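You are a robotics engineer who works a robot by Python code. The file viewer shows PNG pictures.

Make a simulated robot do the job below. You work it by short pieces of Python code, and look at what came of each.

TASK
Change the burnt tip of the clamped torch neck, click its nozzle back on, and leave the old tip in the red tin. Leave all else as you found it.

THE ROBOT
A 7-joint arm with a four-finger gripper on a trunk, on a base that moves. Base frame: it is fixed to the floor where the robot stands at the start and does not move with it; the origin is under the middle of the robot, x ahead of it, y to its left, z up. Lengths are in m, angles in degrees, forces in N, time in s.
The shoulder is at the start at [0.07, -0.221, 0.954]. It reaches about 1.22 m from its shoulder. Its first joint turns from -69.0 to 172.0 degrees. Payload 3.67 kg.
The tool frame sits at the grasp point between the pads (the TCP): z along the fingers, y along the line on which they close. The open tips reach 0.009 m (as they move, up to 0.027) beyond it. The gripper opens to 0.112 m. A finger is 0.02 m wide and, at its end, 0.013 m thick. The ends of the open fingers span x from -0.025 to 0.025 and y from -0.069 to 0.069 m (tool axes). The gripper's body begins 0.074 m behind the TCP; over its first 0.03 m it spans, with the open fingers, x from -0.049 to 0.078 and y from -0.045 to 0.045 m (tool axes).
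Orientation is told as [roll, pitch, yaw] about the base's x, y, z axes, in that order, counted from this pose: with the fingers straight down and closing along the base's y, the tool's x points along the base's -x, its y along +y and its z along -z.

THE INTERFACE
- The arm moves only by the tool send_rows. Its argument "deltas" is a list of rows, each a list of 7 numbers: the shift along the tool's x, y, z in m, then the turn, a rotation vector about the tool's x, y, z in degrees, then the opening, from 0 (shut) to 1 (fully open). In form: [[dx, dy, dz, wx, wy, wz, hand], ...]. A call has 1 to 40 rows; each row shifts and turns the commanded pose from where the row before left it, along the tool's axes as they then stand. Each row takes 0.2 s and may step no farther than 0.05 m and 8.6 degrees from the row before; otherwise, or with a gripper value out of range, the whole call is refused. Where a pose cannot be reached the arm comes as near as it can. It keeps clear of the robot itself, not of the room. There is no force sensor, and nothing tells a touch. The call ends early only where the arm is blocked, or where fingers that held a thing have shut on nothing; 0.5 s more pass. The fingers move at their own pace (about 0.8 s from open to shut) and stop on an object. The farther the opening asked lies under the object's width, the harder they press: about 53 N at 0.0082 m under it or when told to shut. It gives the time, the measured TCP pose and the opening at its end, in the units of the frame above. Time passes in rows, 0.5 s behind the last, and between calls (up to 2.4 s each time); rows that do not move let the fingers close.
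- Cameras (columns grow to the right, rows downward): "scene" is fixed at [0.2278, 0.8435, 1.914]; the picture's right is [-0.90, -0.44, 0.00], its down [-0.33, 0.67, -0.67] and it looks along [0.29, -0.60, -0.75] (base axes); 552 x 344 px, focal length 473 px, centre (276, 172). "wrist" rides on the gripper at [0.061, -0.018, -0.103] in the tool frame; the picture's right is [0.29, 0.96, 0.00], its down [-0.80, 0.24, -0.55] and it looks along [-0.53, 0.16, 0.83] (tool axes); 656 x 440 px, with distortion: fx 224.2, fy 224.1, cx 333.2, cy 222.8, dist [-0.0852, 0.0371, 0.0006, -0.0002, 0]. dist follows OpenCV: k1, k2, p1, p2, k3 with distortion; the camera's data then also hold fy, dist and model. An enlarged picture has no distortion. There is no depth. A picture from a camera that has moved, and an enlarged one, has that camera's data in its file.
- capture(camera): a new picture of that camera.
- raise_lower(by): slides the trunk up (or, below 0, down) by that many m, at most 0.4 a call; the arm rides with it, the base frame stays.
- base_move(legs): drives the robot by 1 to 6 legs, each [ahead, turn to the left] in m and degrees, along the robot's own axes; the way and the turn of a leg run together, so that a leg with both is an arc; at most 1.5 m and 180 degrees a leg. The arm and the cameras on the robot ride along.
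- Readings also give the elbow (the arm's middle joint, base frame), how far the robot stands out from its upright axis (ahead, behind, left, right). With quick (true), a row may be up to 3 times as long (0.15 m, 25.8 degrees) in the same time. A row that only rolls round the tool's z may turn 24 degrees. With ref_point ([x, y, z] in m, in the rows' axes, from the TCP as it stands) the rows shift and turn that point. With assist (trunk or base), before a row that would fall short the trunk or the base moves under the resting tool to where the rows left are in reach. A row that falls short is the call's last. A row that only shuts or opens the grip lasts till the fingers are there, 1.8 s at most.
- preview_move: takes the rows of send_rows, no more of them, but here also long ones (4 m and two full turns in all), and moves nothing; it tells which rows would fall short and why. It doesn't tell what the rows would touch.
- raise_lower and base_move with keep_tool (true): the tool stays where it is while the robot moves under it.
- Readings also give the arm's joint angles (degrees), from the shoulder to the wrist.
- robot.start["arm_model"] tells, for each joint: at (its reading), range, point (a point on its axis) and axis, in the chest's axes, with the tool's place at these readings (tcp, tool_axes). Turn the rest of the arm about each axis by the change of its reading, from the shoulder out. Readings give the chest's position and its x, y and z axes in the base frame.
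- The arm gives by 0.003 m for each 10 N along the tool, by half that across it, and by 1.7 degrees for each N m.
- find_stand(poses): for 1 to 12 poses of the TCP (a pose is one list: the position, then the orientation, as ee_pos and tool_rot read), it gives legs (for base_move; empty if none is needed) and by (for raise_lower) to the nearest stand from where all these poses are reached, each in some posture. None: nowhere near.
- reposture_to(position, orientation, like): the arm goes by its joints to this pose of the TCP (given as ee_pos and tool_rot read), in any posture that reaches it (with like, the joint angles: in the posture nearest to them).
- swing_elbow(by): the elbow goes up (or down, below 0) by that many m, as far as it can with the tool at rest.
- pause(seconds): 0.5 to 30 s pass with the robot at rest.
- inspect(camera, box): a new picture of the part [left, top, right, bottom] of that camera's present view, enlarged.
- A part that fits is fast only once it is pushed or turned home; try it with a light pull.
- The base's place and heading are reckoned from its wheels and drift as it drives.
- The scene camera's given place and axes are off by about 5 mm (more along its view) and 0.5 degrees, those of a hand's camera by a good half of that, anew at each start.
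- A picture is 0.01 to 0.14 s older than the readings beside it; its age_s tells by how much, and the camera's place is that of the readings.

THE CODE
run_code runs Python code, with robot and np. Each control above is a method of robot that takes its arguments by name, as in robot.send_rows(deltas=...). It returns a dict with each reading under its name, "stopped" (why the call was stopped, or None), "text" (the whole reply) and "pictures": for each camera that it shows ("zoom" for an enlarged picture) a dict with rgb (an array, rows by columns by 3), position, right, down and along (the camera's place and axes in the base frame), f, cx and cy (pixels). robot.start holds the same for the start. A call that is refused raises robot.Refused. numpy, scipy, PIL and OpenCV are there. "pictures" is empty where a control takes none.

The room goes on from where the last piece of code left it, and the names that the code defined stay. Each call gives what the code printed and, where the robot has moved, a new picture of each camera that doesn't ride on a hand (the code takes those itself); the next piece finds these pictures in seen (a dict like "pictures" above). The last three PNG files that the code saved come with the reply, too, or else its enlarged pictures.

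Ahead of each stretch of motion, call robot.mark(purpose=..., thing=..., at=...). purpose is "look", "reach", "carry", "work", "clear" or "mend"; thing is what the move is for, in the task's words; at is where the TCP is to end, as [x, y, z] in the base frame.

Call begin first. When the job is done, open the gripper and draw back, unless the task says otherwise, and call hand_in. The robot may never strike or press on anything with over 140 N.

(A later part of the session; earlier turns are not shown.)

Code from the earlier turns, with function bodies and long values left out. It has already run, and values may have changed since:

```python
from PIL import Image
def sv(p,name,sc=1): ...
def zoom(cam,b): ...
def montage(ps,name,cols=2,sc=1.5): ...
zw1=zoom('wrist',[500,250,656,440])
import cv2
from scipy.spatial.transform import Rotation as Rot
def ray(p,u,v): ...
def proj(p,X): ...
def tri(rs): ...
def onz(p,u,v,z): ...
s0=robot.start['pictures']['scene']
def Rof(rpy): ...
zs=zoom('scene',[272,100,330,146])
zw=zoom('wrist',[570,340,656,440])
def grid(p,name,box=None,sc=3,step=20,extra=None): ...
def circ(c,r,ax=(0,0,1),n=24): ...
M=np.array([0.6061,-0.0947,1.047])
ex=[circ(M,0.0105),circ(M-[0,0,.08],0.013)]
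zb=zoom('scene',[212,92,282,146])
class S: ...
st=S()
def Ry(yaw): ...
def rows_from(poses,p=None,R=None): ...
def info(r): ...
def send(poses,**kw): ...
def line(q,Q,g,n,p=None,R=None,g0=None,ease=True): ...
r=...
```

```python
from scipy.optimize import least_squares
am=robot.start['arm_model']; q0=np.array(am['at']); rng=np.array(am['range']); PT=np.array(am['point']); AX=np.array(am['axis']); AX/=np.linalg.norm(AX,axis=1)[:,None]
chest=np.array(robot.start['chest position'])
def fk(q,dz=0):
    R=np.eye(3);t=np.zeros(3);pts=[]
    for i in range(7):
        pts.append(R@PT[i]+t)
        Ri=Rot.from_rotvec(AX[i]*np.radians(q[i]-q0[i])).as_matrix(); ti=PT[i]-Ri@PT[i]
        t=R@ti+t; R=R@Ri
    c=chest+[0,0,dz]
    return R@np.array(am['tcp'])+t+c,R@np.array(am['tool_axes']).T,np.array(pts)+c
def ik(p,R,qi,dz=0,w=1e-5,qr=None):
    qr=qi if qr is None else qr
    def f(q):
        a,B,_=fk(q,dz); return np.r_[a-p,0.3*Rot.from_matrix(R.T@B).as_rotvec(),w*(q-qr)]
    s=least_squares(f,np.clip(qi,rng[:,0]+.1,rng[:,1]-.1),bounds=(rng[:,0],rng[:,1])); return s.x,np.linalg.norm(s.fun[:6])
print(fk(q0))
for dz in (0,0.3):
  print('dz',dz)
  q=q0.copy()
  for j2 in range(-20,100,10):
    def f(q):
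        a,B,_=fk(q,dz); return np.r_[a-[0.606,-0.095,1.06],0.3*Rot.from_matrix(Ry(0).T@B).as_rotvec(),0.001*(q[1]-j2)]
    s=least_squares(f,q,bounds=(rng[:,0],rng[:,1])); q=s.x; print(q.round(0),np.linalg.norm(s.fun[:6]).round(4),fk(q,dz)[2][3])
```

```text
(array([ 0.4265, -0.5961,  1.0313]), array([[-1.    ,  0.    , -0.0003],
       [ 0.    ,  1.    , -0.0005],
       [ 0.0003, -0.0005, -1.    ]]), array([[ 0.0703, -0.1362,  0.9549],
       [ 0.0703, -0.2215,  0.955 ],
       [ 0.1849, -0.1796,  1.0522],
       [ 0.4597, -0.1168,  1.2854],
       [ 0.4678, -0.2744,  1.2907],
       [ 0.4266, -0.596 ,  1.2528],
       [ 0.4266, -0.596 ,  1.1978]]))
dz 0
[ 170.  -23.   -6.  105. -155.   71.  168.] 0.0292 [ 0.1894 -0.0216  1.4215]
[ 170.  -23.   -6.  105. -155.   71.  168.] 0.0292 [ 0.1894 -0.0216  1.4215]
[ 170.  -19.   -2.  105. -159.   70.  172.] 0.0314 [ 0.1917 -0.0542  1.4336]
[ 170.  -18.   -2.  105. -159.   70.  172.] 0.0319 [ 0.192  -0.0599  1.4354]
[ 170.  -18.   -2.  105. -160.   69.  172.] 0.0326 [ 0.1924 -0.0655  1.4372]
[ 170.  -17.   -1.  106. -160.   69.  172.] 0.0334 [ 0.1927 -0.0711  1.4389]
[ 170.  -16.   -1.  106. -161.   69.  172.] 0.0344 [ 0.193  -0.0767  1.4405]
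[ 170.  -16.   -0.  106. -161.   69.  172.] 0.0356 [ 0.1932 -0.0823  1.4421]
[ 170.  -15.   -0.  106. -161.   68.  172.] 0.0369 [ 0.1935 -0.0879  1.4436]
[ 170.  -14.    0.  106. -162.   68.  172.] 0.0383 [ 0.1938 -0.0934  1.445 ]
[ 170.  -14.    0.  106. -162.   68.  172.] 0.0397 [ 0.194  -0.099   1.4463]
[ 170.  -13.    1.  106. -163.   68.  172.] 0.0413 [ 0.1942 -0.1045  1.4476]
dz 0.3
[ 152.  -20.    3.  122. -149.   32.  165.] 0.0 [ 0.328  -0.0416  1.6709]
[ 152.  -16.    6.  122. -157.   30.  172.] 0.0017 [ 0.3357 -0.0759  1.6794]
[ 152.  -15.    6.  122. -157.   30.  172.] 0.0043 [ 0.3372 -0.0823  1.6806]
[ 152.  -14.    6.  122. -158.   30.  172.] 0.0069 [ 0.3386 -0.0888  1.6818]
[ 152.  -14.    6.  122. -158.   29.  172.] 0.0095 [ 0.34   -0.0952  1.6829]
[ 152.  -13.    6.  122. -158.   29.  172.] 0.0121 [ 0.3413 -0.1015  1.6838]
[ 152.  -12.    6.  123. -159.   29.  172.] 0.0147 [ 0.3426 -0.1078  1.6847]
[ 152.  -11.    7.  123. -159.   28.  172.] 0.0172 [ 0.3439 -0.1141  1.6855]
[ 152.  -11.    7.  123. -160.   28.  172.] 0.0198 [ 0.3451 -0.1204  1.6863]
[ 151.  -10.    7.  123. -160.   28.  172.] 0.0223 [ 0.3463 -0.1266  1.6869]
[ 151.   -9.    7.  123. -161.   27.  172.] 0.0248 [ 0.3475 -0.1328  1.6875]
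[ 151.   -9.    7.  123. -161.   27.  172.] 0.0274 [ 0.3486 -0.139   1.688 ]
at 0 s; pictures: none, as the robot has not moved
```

```python
rs=np.random.RandomState(0)
def yawof(B): return np.degrees(np.arctan2(-B[1,0],-B[0,0]))
for dz in (0,0.2,0.4):
  print('dz',dz); 
  for j2 in (-10,10,30,50,70):
    sol=[]
    for k in range(8):
        def f(q):
            a,B,_=fk(np.r_[q,0],dz); return np.r_[a-[0.606,-0.095,1.05],0.3*(B[:,2]-[0,0,-1]),0.001*(q[1]-j2)]
        s=least_squares(f,rs.uniform(rng[:6,0],rng[:6,1]),bounds=(rng[:6,0],rng[:6,1]),max_nfev=60)
        if np.linalg.norm(s.fun)<1e-3 and not any(np.abs(s.x-x).max()<3 for x in sol): sol.append(s.x)
    for x in sol:
        a,B,pts=fk(np.r_[x,0],dz); print(x.round(0),'yaw at j7=0',round(yawof(B)),'elbow',pts[3])
```

```text
dz 0
[168.  11.  24. 110. 164.  64.] yaw at j7=0 -151 elbow [ 0.2101 -0.3022  1.4507]
[168.  10.  23. 110. -15. -64.] yaw at j7=0 28 elbow [ 0.2083 -0.2975  1.4519]
[153.  30.  48. 110. -41. -76.] yaw at j7=0 53 elbow [ 0.3017 -0.4579  1.3578]
[153.  30.  48. 110. 139.  76.] yaw at j7=0 -127 elbow [ 0.3017 -0.4579  1.3579]
dz 0.2
[160. -10.   9. 120.  10. -39.] yaw at j7=0 4 elbow [ 0.2786 -0.1255  1.6231]
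[154.  10.  23. 120. -28. -42.] yaw at j7=0 38 elbow [ 0.3233 -0.2977  1.6043]
[140.  30.  44. 120. -56. -60.] yaw at j7=0 63 elbow [ 0.3853 -0.4596  1.4954]
[140.  30.  44. 120. 124.  60.] yaw at j7=0 -117 elbow [ 0.3852 -0.4596  1.4954]
dz 0.4
[139. -10.   9. 121.   5. -17.] yaw at j7=0 9 elbow [ 0.4309 -0.1254  1.7189]
[134.  10.  23. 121. 124.  28.] yaw at j7=0 -117 elbow [ 0.4664 -0.2978  1.6852]
[134.  10.  23. 121. -56. -28.] yaw at j7=0 63 elbow [ 0.4664 -0.2977  1.6852]
[120.  30.  44. 121. -80. -52.] yaw at j7=0 77 elbow [ 0.4854 -0.4597  1.5617]
at 0 s; pictures: none, as the robot has not moved
```

```python
for tgt in ([0.60,-0.13,1.14],[0.58,-0.25,1.14]):
  for qi in ([150,40,55,110,-50,-85,50],[150,40,55,110,130,85,-120]):
    q,e=ik(np.array(tgt),Ry(0),np.array(qi,float)); print(tgt,q.round(1),e)
    for s in np.linspace(0,1,11):
        a,B,pts=fk(q0+(q-q0)*s); print('  ',a.round(3),B[:,2].round(2),pts[3].round(2),pts[5].round(2))
```

```text
[0.6, -0.13, 1.14] [151.9  35.9  57.3 104.  -42.4 -90.1  53.5] 2.7675700894104365e-07
   [ 0.426 -0.596  1.031] [-0. -0. -1.] [ 0.46 -0.12  1.29] [ 0.43 -0.6   1.25]
   [ 0.501 -0.638  0.935] [ 0.1  -0.08 -0.99] [ 0.46 -0.16  1.3 ] [ 0.48 -0.62  1.16]
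   [ 0.58  -0.642  0.851] [ 0.23 -0.13 -0.96] [ 0.45 -0.2   1.31] [ 0.53 -0.61  1.06]
   [ 0.657 -0.614  0.787] [ 0.35 -0.18 -0.92] [ 0.44 -0.25  1.32] [ 0.58 -0.57  0.99]
   [ 0.723 -0.558  0.751] [ 0.42 -0.22 -0.88] [ 0.43 -0.29  1.32] [ 0.63 -0.51  0.95]
   [ 0.77  -0.483  0.744] [ 0.44 -0.25 -0.86] [ 0.42 -0.32  1.33] [ 0.67 -0.43  0.93]
   [ 0.794 -0.396  0.769] [ 0.41 -0.26 -0.87] [ 0.4  -0.36  1.34] [ 0.7  -0.34  0.96]
   [ 0.792 -0.305  0.824] [ 0.34 -0.22 -0.92] [ 0.38 -0.4   1.34] [ 0.72 -0.26  1.03]
   [ 0.759 -0.221  0.909] [ 0.23 -0.15 -0.96] [ 0.35 -0.43  1.34] [ 0.71 -0.19  1.12]
   [ 0.695 -0.158  1.018] [ 0.12 -0.06 -0.99] [ 0.33 -0.47  1.34] [ 0.67 -0.14  1.24]
   [ 0.6  -0.13  1.14] [ 0.  0. -1.] [ 0.29 -0.5   1.33] [ 0.6  -0.13  1.36]
[0.6, -0.13, 1.14] [ 150.4   36.6   59.4  104.   136.5   91.2 -125.4] 3.3870972013292703e-07
   [ 0.426 -0.596  1.031] [-0. -0. -1.] [ 0.46 -0.12  1.29] [ 0.43 -0.6   1.25]
   [ 0.57  -0.576  0.956] [ 0.41  0.21 -0.89] [ 0.46 -0.16  1.3 ] [ 0.48 -0.62  1.15]
   [ 0.697 -0.534  0.935] [ 0.75  0.35 -0.56] [ 0.46 -0.21  1.31] [ 0.53 -0.61  1.06]
   [ 0.79  -0.5    0.958] [ 0.94  0.32 -0.11] [ 0.45 -0.25  1.31] [ 0.58 -0.57  0.98]
   [ 0.843 -0.489  0.998] [0.96 0.07 0.28] [ 0.44 -0.29  1.32] [ 0.63 -0.5   0.94]
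   [ 0.858 -0.492  1.025] [ 0.83 -0.32  0.45] [ 0.42 -0.33  1.33] [ 0.67 -0.42  0.93]
   [ 0.845 -0.487  1.025] [ 0.64 -0.7   0.32] [ 0.4  -0.36  1.33] [ 0.7  -0.33  0.95]
   [ 0.816 -0.447  1.008] [ 0.44 -0.9  -0.05] [ 0.38 -0.4   1.33] [ 0.72 -0.25  1.02]
   [ 0.771 -0.36   1.003] [ 0.29 -0.81 -0.52] [ 0.36 -0.43  1.33] [ 0.71 -0.18  1.12]
   [ 0.704 -0.242  1.042] [ 0.16 -0.46 -0.87] [ 0.33 -0.47  1.33] [ 0.67 -0.14  1.24]
   [ 0.6  -0.13  1.14] [ 0.  0. -1.] [ 0.3  -0.51  1.33] [ 0.6  -0.13  1.36]
[0.58, -0.25, 1.14] [156.   47.5  53.6 107.3 -46.9 -95.9  47.9] 2.412853831018785e-07
   [ 0.426 -0.596  1.031] [-0. -0. -1.] [ 0.46 -0.12  1.29] [ 0.43 -0.6   1.25]
   [ 0.488 -0.647  0.933] [ 0.1  -0.08 -0.99] [ 0.46 -0.17  1.3 ] [ 0.47 -0.63  1.15]
   [ 0.557 -0.661  0.846] [ 0.22 -0.14 -0.97] [ 0.45 -0.23  1.31] [ 0.51 -0.63  1.06]
   [ 0.625 -0.643  0.78 ] [ 0.33 -0.19 -0.93] [ 0.43 -0.28  1.32] [ 0.55 -0.6   0.99]
   [ 0.685 -0.598  0.743] [ 0.39 -0.24 -0.89] [ 0.42 -0.33  1.33] [ 0.6  -0.54  0.94]
   [ 0.731 -0.534  0.736] [ 0.4  -0.28 -0.87] [ 0.4  -0.38  1.33] [ 0.64 -0.47  0.93]
   [ 0.757 -0.458  0.763] [ 0.36 -0.28 -0.89] [ 0.37 -0.42  1.33] [ 0.68 -0.4   0.96]
   [ 0.758 -0.38   0.822] [ 0.29 -0.24 -0.93] [ 0.34 -0.46  1.33] [ 0.69 -0.33  1.03]
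   [ 0.73  -0.31   0.911] [ 0.19 -0.16 -0.97] [ 0.31 -0.51  1.32] [ 0.69 -0.28  1.13]
   [ 0.671 -0.263  1.021] [ 0.09 -0.07 -0.99] [ 0.28 -0.55  1.31] [ 0.65 -0.25  1.24]
   [ 0.58 -0.25  1.14] [ 0.  0. -1.] [ 0.24 -0.58  1.29] [ 0.58 -0.25  1.36]
[0.58, -0.25, 1.14] [ 154.6   48.1   55.6  107.3  132.3   96.8 -131.2] 3.7687027328683923e-07
   [ 0.426 -0.596  1.031] [-0. -0. -1.] [ 0.46 -0.12  1.29] [ 0.43 -0.6   1.25]
   [ 0.56  -0.582  0.955] [ 0.42  0.22 -0.88] [ 0.46 -0.17  1.3 ] [ 0.47 -0.63  1.15]
   [ 0.678 -0.552  0.935] [ 0.76  0.35 -0.54] [ 0.45 -0.23  1.31] [ 0.51 -0.63  1.05]
   [ 0.765 -0.532  0.959] [ 0.95  0.3  -0.09] [ 0.44 -0.28  1.32] [ 0.55 -0.6   0.98]
   [ 0.811 -0.535  1.   ] [0.95 0.02 0.31] [ 0.42 -0.33  1.33] [ 0.6  -0.54  0.93]
   [ 0.82  -0.552  1.026] [ 0.79 -0.38  0.47] [ 0.4  -0.38  1.33] [ 0.64 -0.47  0.92]
   [ 0.802 -0.558  1.026] [ 0.56 -0.76  0.33] [ 0.38 -0.42  1.33] [ 0.68 -0.39  0.95]
   [ 0.771 -0.528  1.009] [ 0.34 -0.94 -0.06] [ 0.35 -0.47  1.32] [ 0.7  -0.32  1.02]
   [ 0.73  -0.453  1.005] [ 0.19 -0.83 -0.52] [ 0.32 -0.51  1.31] [ 0.69 -0.27  1.12]
   [ 0.672 -0.348  1.046] [ 0.1  -0.47 -0.88] [ 0.28 -0.55  1.3 ] [ 0.65 -0.24  1.24]
   [ 0.58 -0.25  1.14] [ 0.  0. -1.] [ 0.25 -0.59  1.28] [ 0.58 -0.25  1.36]
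at 0 s; pictures: none, as the robot has not moved
```

```python
tgt=np.array([0.59,-0.27,1.15])
q,e=ik(tgt,Ry(0),np.array([156,47,54,107,-47,-96,48.])); print(q,e)
robot.mark(purpose='reach',thing='nozzle',at=tgt.tolist())
try:
    r=robot.reposture_to(position=tgt.tolist(),orientation=[0,0,0],like=q.tolist()); print(r['text']); st.p=tgt.copy(); st.R=Ry(0); st.r=r
    w=robot.capture(camera='wrist')['pictures']['wrist']; grid(w,'w.png',sc=2)
except robot.Refused as e: print('refused',e)
```

```text
[155.8715  48.1726  53.3921 104.9476 -47.7339 -97.7398  45.7291] 8.201374538147775e-08
clock: 9.6
ee_pos: [0.5899, -0.2694, 1.1497]
tool_rot: [0.0, -0.1, 0.0]
finger_gap: 0.1119
joint angles: [152.5, 49.7, 58.2, 105.0, -49.5, -99.8, 47.6]
elbow: [0.2524, -0.5988, 1.2636]
trunk travel left (down, up): [-0.402, 0.438]
robot x, y, heading: [-0.0024, -0.0009, 0.3]
stands out: [0.65, 0.28, 0.3, 0.695]
chest position: [0.0004, -0.0006, 0.9551]
chest axes: [[1.0, 0.0, -0.0001], [0.0, 1.0, 0.0005], [0.0001, -0.0005, 1.0]]
at 10 s; pictures: scene, w.png
```

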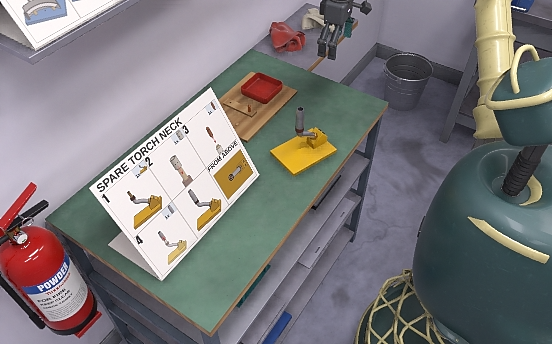

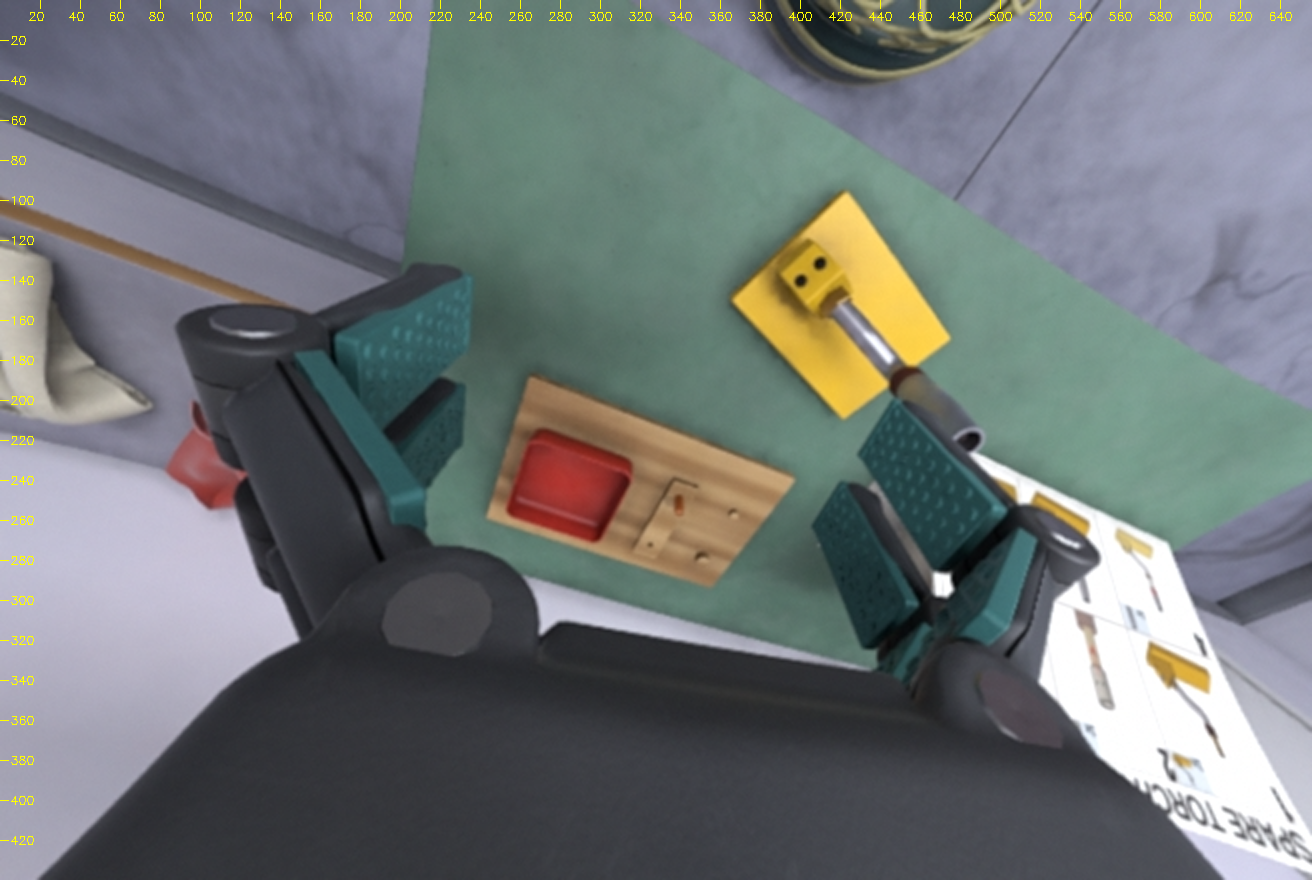

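```python
A1=zoom('wrist',[300,225,410,300]); A2=zoom('wrist',[355,90,505,235]); A3=zoom('wrist',[430,170,510,235]); A4=zoom('wrist',[235,180,345,285]); As=zoom('scene',[300,0,380,66])
grid(A1,'a.png',sc=2.5);grid(A2,'b.png',sc=2.5);grid(As,'c.png',sc=2);
print(A1['f'],A2['f'],A3['f'],A1['rgb'].shape)
```

```text
1302.0 652.0 1463.1 (444, 656, 3)
at 10 s; pictures: a.png, b.png, c.png
```

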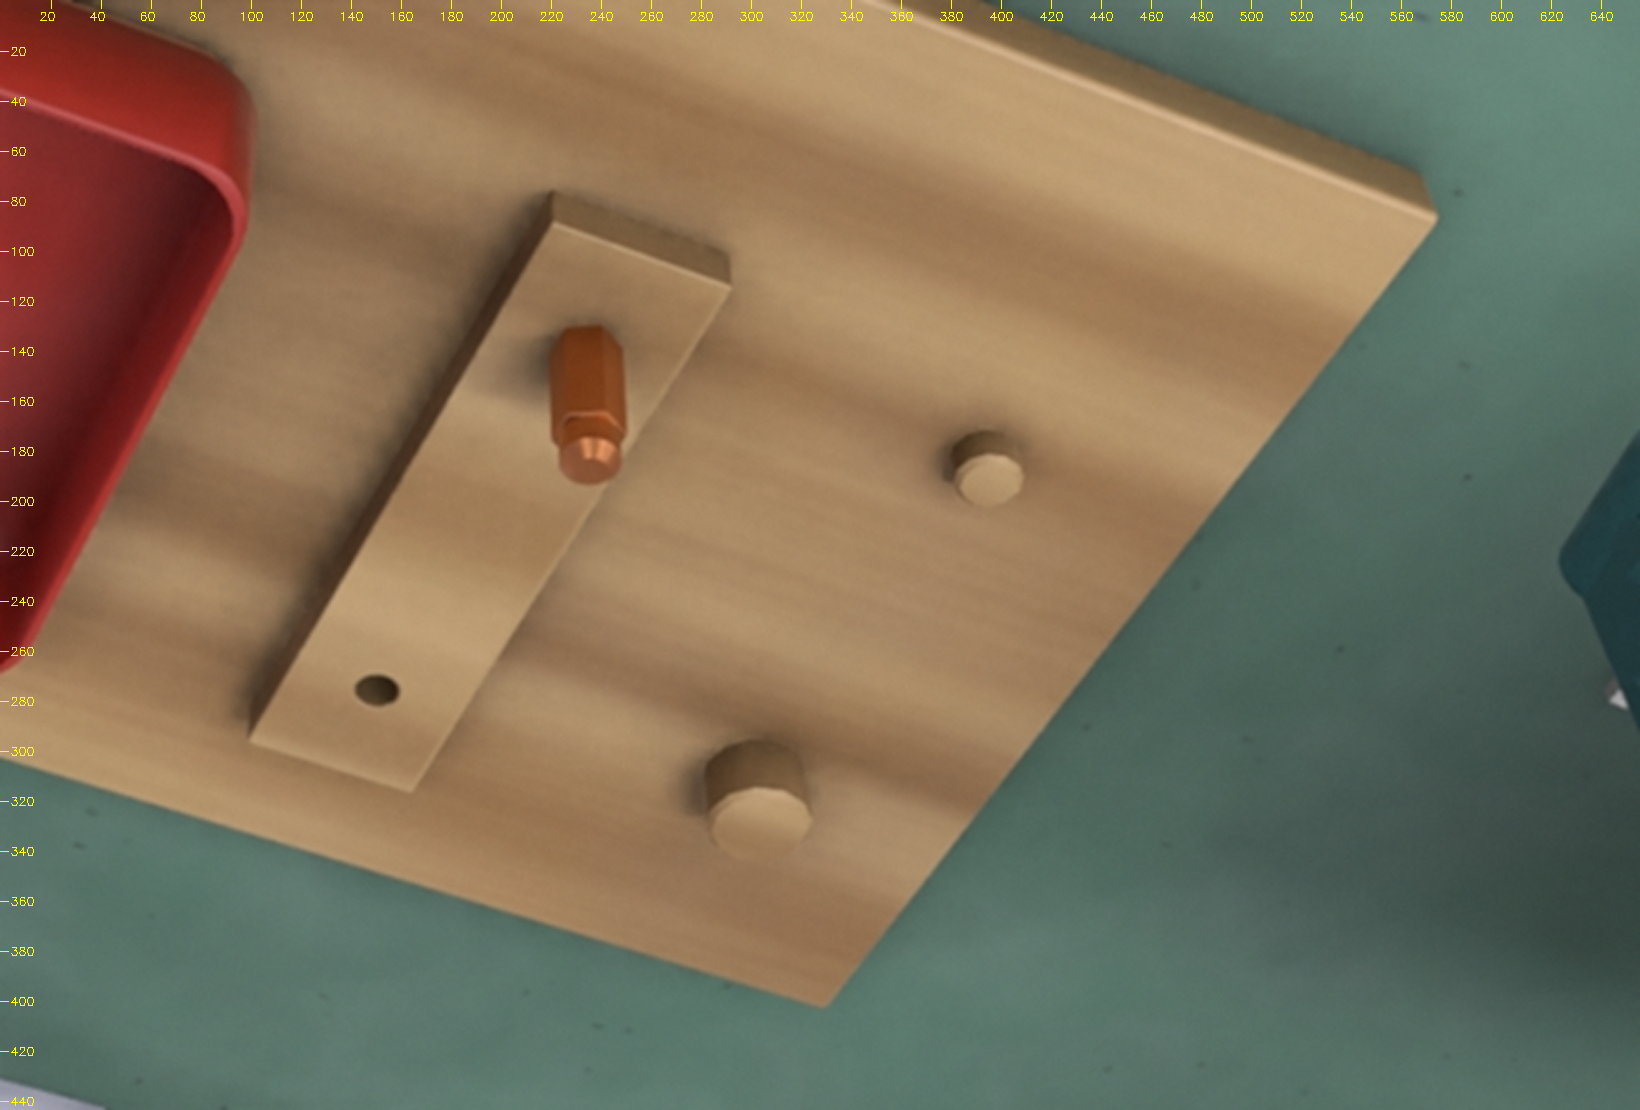

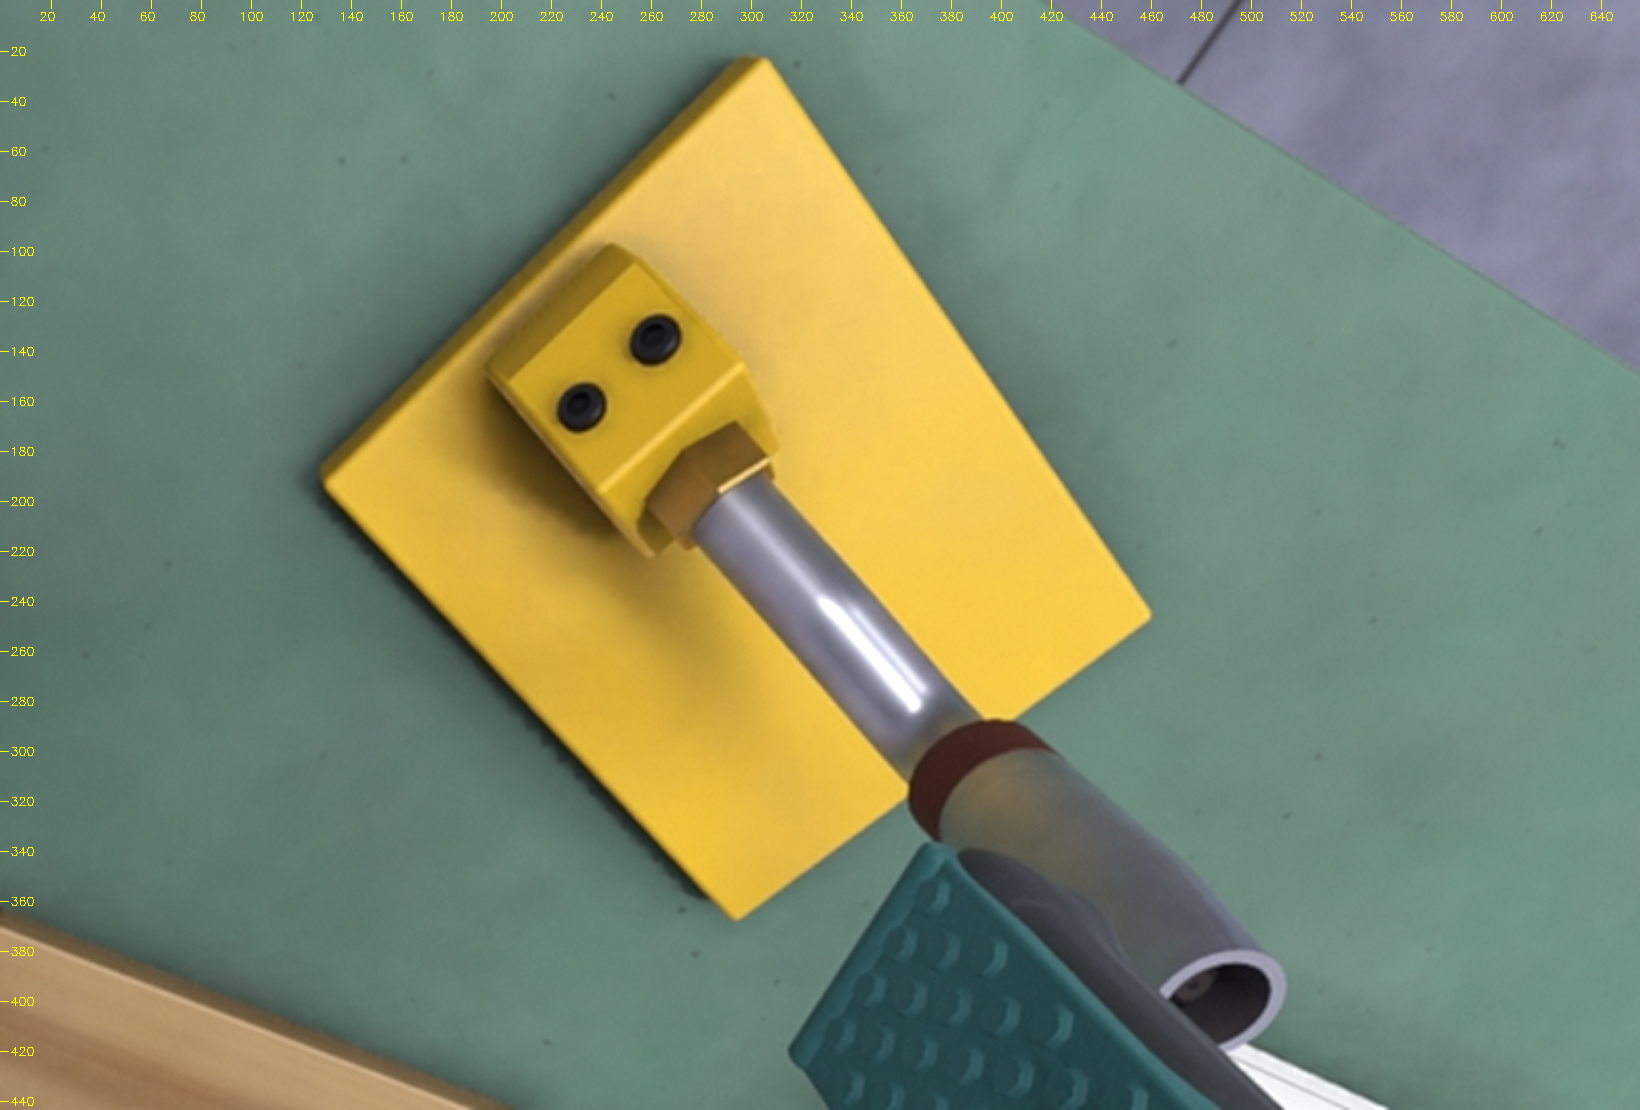

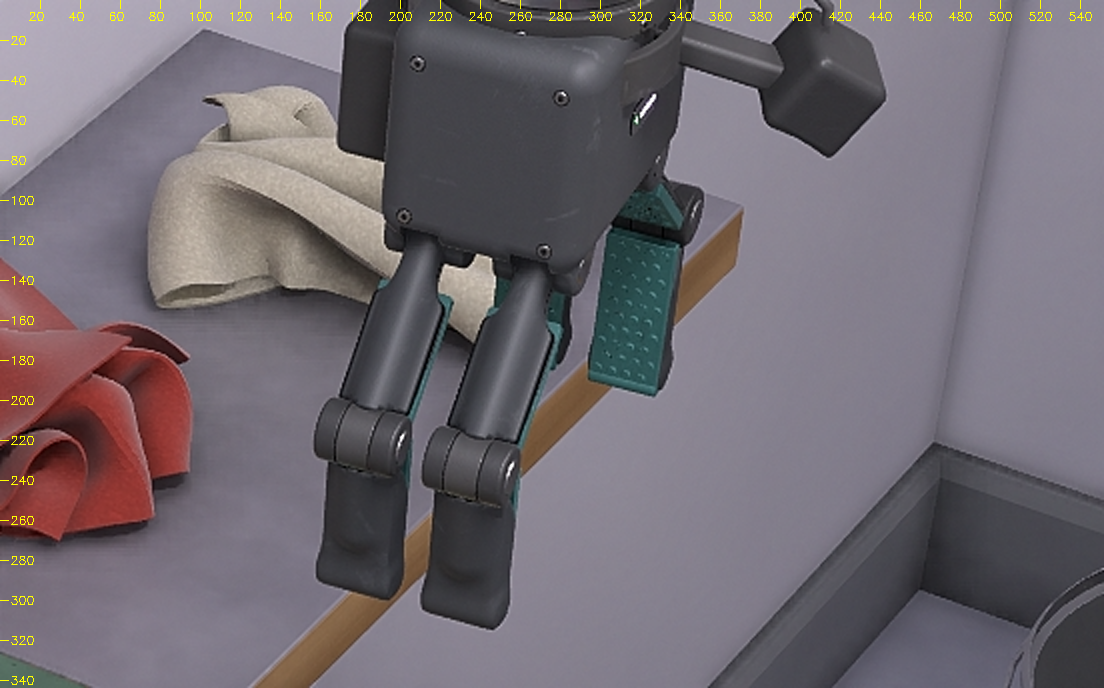

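```python
OBS=[]
def ob(p,name,x,y,sc=1,sig=1.0,off=(0,0)): OBS.append((p,name,(x+.5)/sc-.5+off[0],(y+.5)/sc-.5+off[1],sig))
for n,a,b in [('c1',(559,214),(231,320)),('c2',(345,296),(134,226)),('c3',(471,68),(404,219)),('bolt1',(436,198),(351,153)),('bolt2',(396,214),(336,140))]:
    ob(zw1,n,*a,1.5); 
    if 'bolt' not in n: ob(z_torch,n,*b,1,1.5)
ob(zw,'mouth',1177,829,2,1.5); ob(zs,'mouth',817,202,3); ob(zs,'bolt1',1339,738,3,2); ob(zs,'bolt2',1254,665,3,2)
for n,a in dict(c1=(1152,615),c2=(737,921),c3=(767,58),bolt1=(654,337),bolt2=(580,404),c4=(322,484),mouth=(1222,1001)).items(): ob(A2,n,*a,2.5)
for n,a,b in [('hole',(377,690),(509,202)),('peg',(989,480),(636,607)),('tiptop',(591,467),(870,250)),('k1',(553,223),(1018,368)),('k2',(732,287),(920,459)),('k3',(412,793),(370,210)),('k4',(249,741),(472,118)),('b1',(1438,218),(831,932))]:
    ob(A1,n,*a,2.5); ob(zb,n,*b,3)
def iscene(p): return abs(p['position'][2]-1.914)<1e-3
CAL=np.zeros(12)
def cor(p,c=None):
    c=CAL if c is None else c; c=c[:6] if iscene(p) else c[6:12]
    B=np.stack([p['right'],p['down'],p['along']],1); U,_,V=np.linalg.svd(B); B=U@V; B2=B@Rot.from_rotvec(c[3:]).as_matrix()
    q=dict(p); q['position']=p['position']+B@c[:3]; q['right'],q['down'],q['along']=B2.T; return q
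def bundle(verbose=True):
    global CAL,LM
    names=sorted({o[1] for o in OBS if sum(x[1]==o[1] for x in OBS)>1}); O=[o for o in OBS if o[1] in names]
    X0=np.array([tri([ray(o[0],o[2],o[3]) for o in O if o[1]==n])[0] for n in names])
    pri=np.r_[.004,.004,.008,[np.radians(.4)]*3,[.002]*2,.004,[np.radians(.25)]*3]
    def f(x):
        c=x[:12];X=x[12:].reshape(-1,3);res=[]
        for p,n,u,v,s in O:
            Xn=X[names.index(n)]; d=(Xn-p['position'])@p['along']; sg=np.hypot(0.7*s,p['f']*0.00015/d)
            res.append((proj(cor(p,c),Xn)-[u,v])/sg)
        return np.r_[np.concatenate(res),c/pri]
    s=least_squares(f,np.r_[CAL,X0.ravel()],x_scale=1e-3,loss='soft_l1'); CAL=s.x[:12]; LM=dict(zip(names,s.x[12:].reshape(-1,3)))
    print('cal mm',CAL[[0,1,2,6,7,8]]*1e3,'deg',np.degrees(CAL[[3,4,5,9,10,11]]),'rms',np.sqrt(np.mean(s.fun**2)))
    for k,o in enumerate(O):
        if np.abs(s.fun[2*k:2*k+2]).max()>2.5: print(' out',k,o[1],s.fun[2*k:2*k+2])
    if verbose:
        for n in names: print(n,LM[n])
bundle()
print('bigpeg',onz(cor(A1),761/2.5,824/2.5,LM['hole'][2]+0.003))
```

```text
cal mm [ 2.3562  2.6147  2.2342 -0.2386  0.7704 -0.4107] deg [-0.1471 -0.3572 -0.0576  0.0533  0.1373 -0.2549] rms 0.4589411095039314
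b1 [ 0.7757 -0.0652  0.8668]
bolt1 [ 0.5595 -0.1612  0.9088]
bolt2 [ 0.5753 -0.1694  0.9089]
c1 [ 0.5846 -0.0006  0.8693]
c2 [ 0.6898 -0.054   0.8705]
c3 [ 0.5083 -0.1499  0.8685]
hole [ 0.9084 -0.1925  0.8767]
k1 [ 0.8086 -0.194   0.8757]
k2 [ 0.8121 -0.1651  0.8762]
k3 [ 0.9297 -0.1803  0.8766]
k4 [ 0.9257 -0.2095  0.8769]
mouth [ 0.6077 -0.0844  1.0457]
peg [ 0.8387 -0.1132  0.874 ]
tiptop [ 0.8294 -0.1822  0.9029]
bigpeg [ 0.9168 -0.1233  0.8797]
at 10 s; pictures: none, as the robot has not moved
```

```python
poses=line([0.6077,-0.0844,1.088],Ry(0),0.45,9)
pv=robot.preview_move(deltas=rows_from(poses+line([0.6077,-0.0844,1.025],Ry(0),0.45,3,p=poses[-1][0]))); print(pv['text'],pv['would fall short'])
if not pv['would fall short'] or 'none' in str(pv['would fall short']).lower():
    robot.mark(purpose='reach',thing='nozzle',at=[0.6077,-0.0844,1.025])
    send(poses)
    w=robot.capture(camera='wrist')['pictures']['wrist']; grid(w,'w.png',sc=2)
    def zat(cam,X,h):
        p=robot.capture(camera=cam)['pictures'][cam]; u,v=proj(cor(p),X); a=p['rgb'].shape[1]/p['rgb'].shape[0]
        return zoom(cam,[int(round(u-h*a)),int(round(v-h)),int(round(u+h*a)),int(round(v+h))])
    B1=zat('wrist',LM['mouth']-[0,0,.02],38); B2=zat('wrist',[0.6,-0.1,0.87],70); Bs=zat('scene',LM['mouth']+[0,0,.01],30)
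    montage([grid(B1,None,sc=1.5),grid(B2,None,sc=1.5),grid(Bs,None,sc=1.75)],'a.png',sc=1)
```

```text
Traceback (most recent call last):
  File "code14", line 2, in <module>
    pv=robot.preview_move(deltas=rows_from(poses+line([0.6077,-0.0844,1.025],Ry(0),0.45,3,p=poses[-1][0]))); print(pv['text'],pv['would fall short'])
                                                                                                                              ~~^^^^^^^^^^^^^^^^^^^^
KeyError: 'would fall short'
at 10 s; pictures: scene
```

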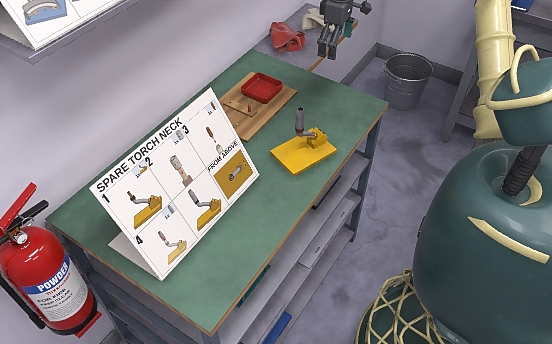

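```python
print(pv['text'])
def ok(poses):
    pv=robot.preview_move(deltas=rows_from(poses))
    if 'would fall short' in pv: raise RuntimeError(pv['text'])
def projd(p,X):
    uv=proj(p,X)
    if 'dist' in p:
        x=(uv-[p['cx'],p['cy']])/p['f']; r2=x@x; uv=x*(1+p['dist'][0]*r2+p['dist'][1]*r2*r2)*p['f']+[p['cx'],p['cy']]
    return uv
def zat(cam,X,h):
    p=robot.capture(camera=cam)['pictures'][cam]; u,v=projd(cor(p),X); H,W=p['rgb'].shape[:2]; a=W/H
    z=zoom(cam,[max(0,int(round(u-h*a))),max(0,int(round(v-h))),min(W,int(round(u+h*a))),min(H,int(round(v+h)))])
    z['tp']=np.array(st.r['ee_pos']); z['tR']=Rof(st.r['tool_rot']); return z
robot.mark(purpose='reach',thing='nozzle',at=[0.6077,-0.0844,1.025])
send(poses)
w=robot.capture(camera='wrist')['pictures']['wrist']; grid(w,'w.png',sc=2)
B1=zat('wrist',LM['mouth']-[0,0,.02],38); B2=zat('wrist',[0.6,-0.1,0.87],70); Bs=zat('scene',LM['mouth']+[0,0,.01],30)
montage([grid(B1,None,sc=1.5),grid(B2,None,sc=1.5),grid(Bs,None,sc=1.75)],'a.png',sc=1)
```

```text
every row is in reach
{'stopped': None, 'clock': 11.8, 'ee_pos': [0.608, -0.0826, 1.086], 'tool_rot': [-0.4, 0.2, -0.2], 'finger_gap': 0.0497, 'joint angles': [145.6, 33.4, 61.2, 106.2, -45.8, -86.3, 59.3], 'elbow': [0.3395, -0.4834, 1.3207], 'chest position': [-0.0006, -0.0006, 0.9552]}
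cmd [ 0.6077 -0.0844  1.088 ] err mm [ 0.3  1.8 -2. ]
at 12 s; pictures: scene, w.png, a.png
```

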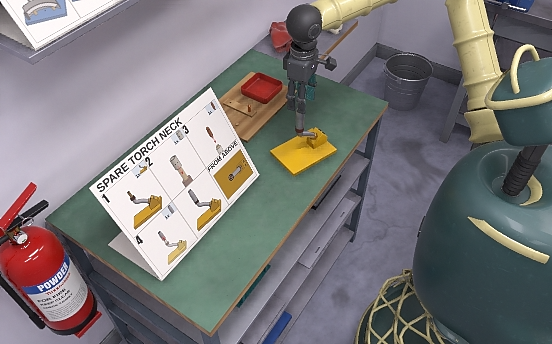

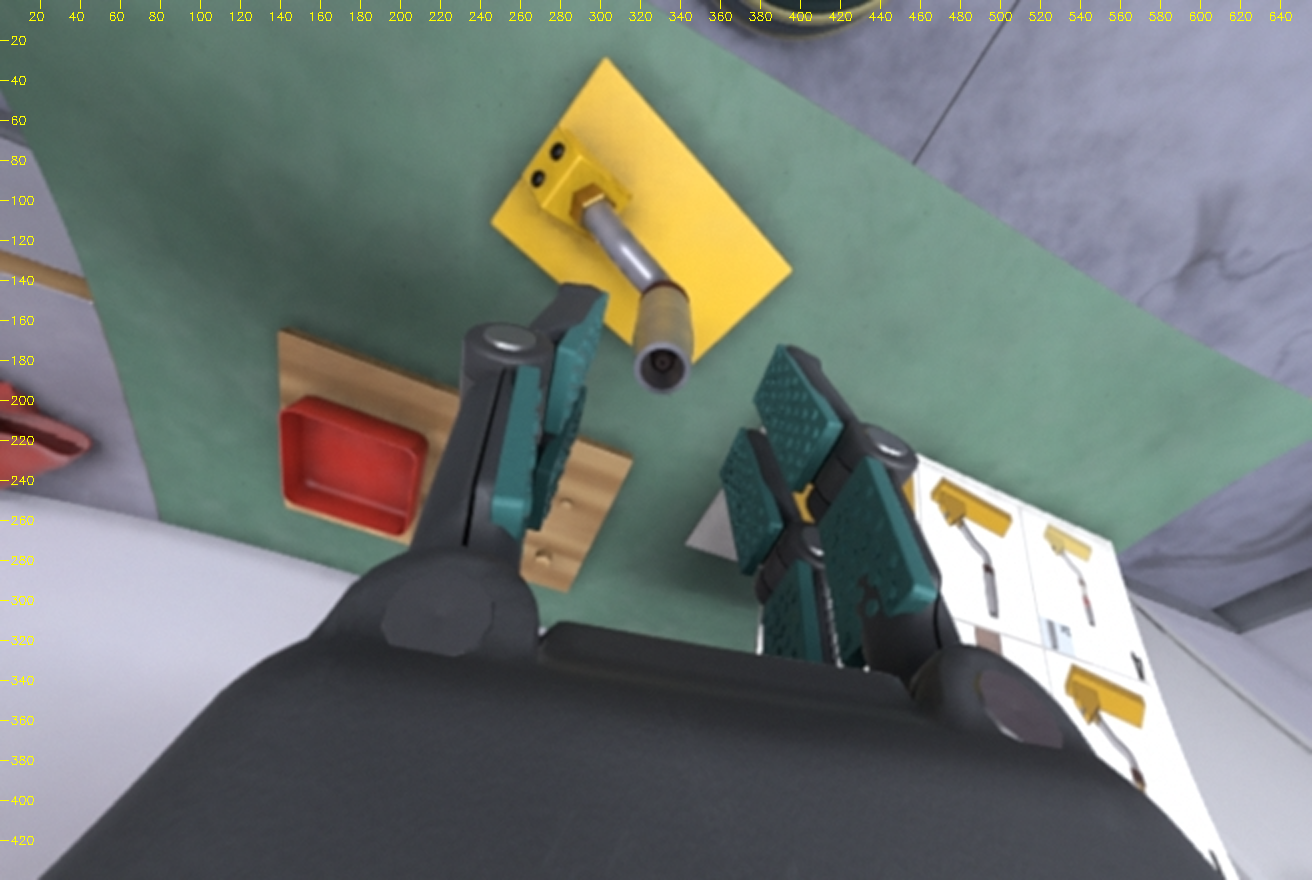

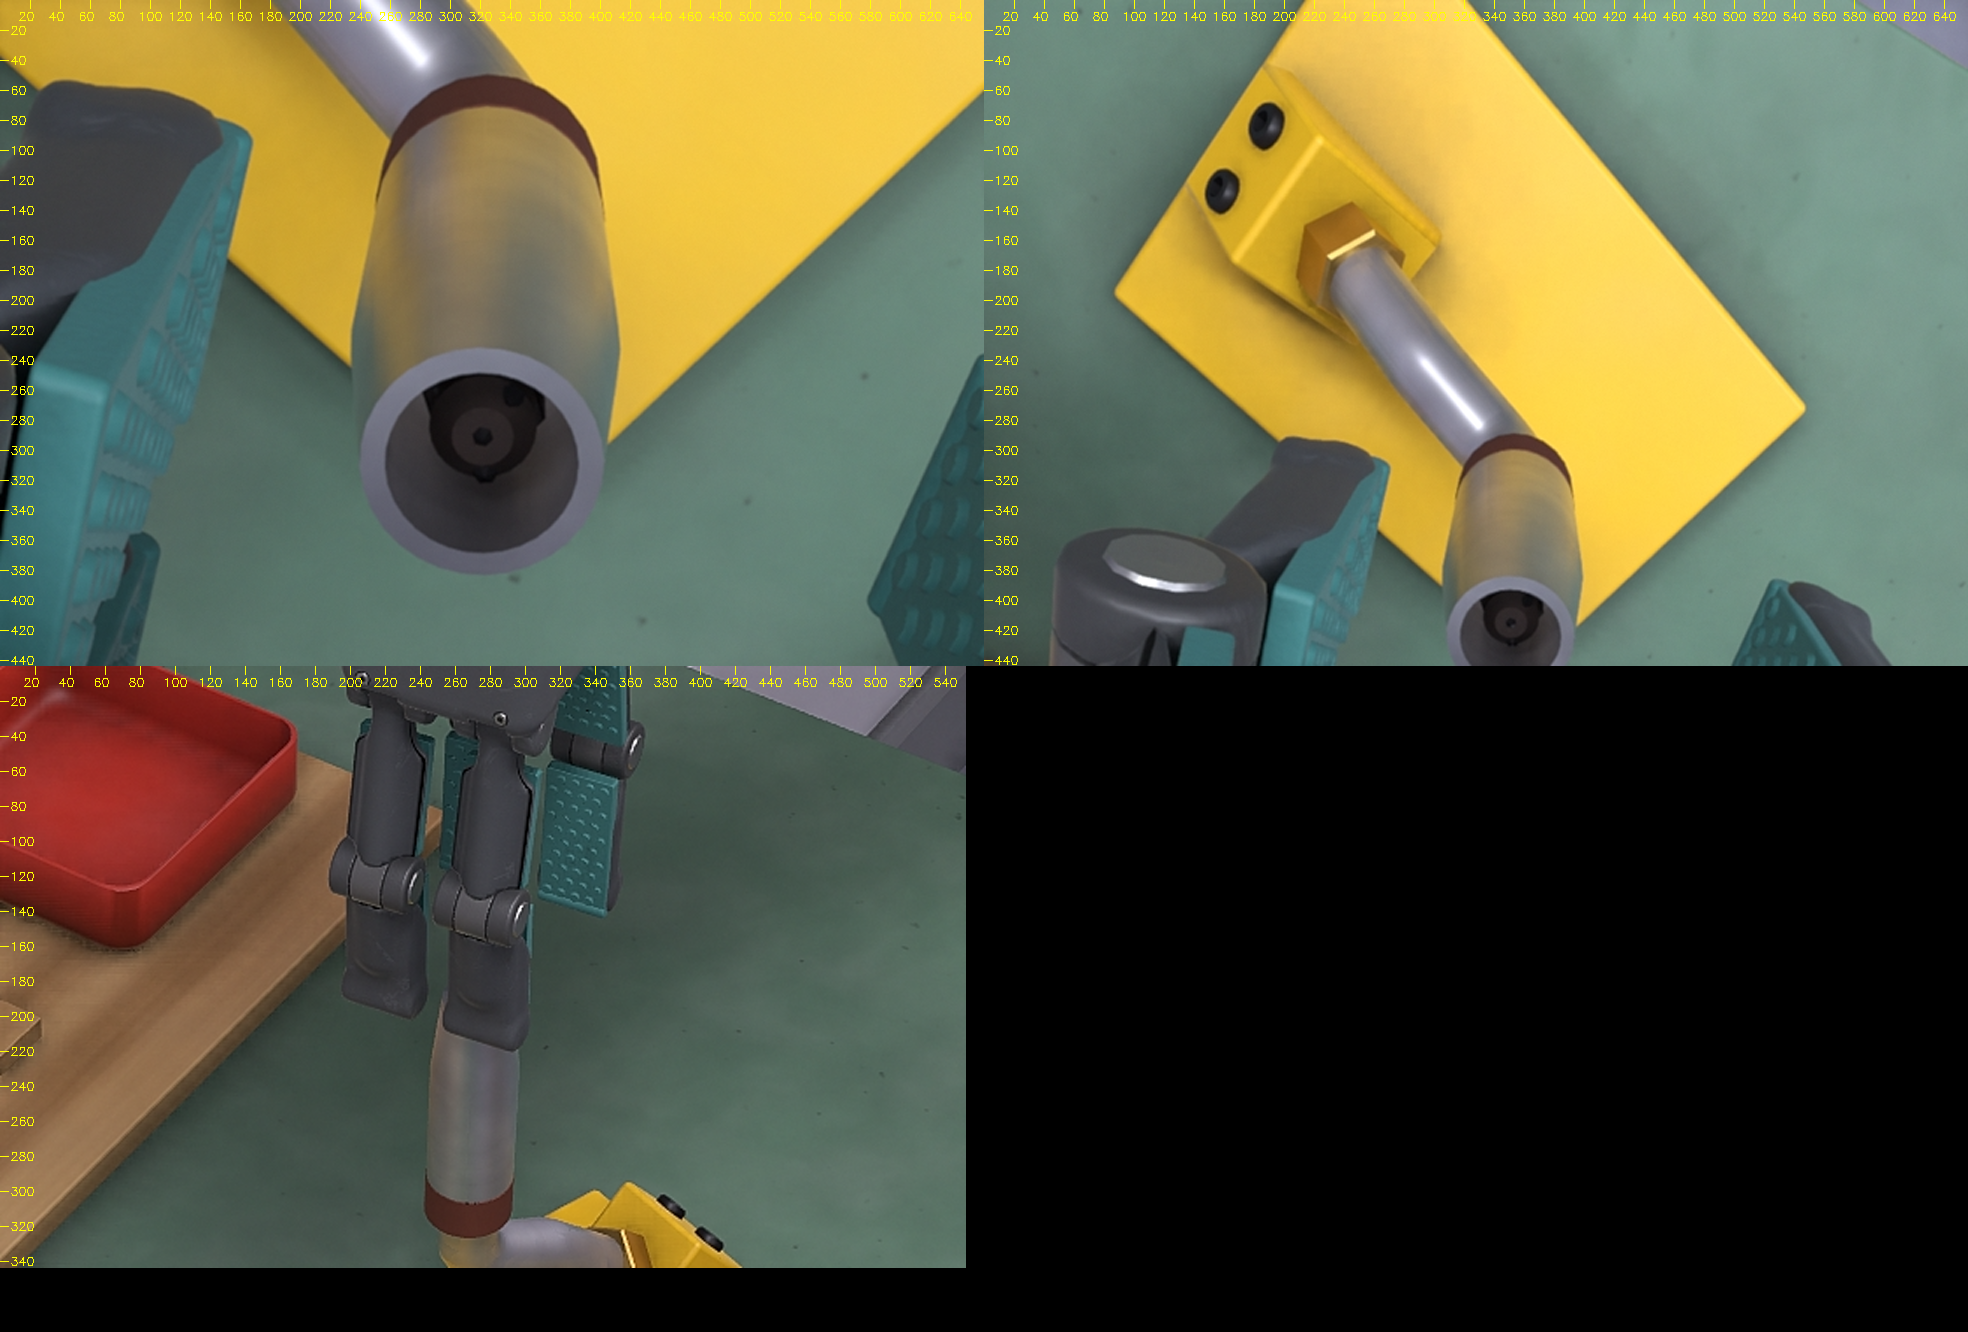

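```python
r=robot.capture(camera='wrist'); print(r['text']); print(r.keys())
for p in (w,B1,B2,r['pictures']['wrist']): print(p['position'],p['along'],p['right'],p['age_s'])
print(A1['position'],A1['along'],A1['right'],A2['position'],A2['along'])
B1=zat('wrist',LM['mouth']-[0,0,.02],38); B2=zoom('wrist',[230,20,410,200]); B3=zoom('wrist',[235,220,345,300])
montage([grid(B1,None,sc=1.5),grid(B2,None,sc=1.5),grid(B3,None,sc=1.5)],'a.png',sc=1)
```

```text
taken
dict_keys(['stopped', 'text', 'taken', 'pictures'])
[ 0.549  -0.1002  1.1911] [ 0.5282  0.153  -0.8351] [-0.2868  0.9579 -0.0059] 0.044
[ 0.549  -0.1002  1.1911] [ 0.5282  0.153  -0.8351] [-0.2868  0.9579 -0.0059] 0.044
[ 0.549  -0.1002  1.1911] [ 0.5282  0.153  -0.8351] [-0.2868  0.9579 -0.0059] 0.044
[ 0.549  -0.1002  1.1911] [ 0.5282  0.153  -0.8351] [-0.2868  0.9579 -0.0059] 0.044
[ 0.5288 -0.2887  1.2518] [ 0.5302  0.1607 -0.8325] [-0.2886  0.9574  0.001 ] [ 0.5288 -0.2887  1.2518] [ 0.5302  0.1607 -0.8325]
at 12 s; pictures: a.png
```

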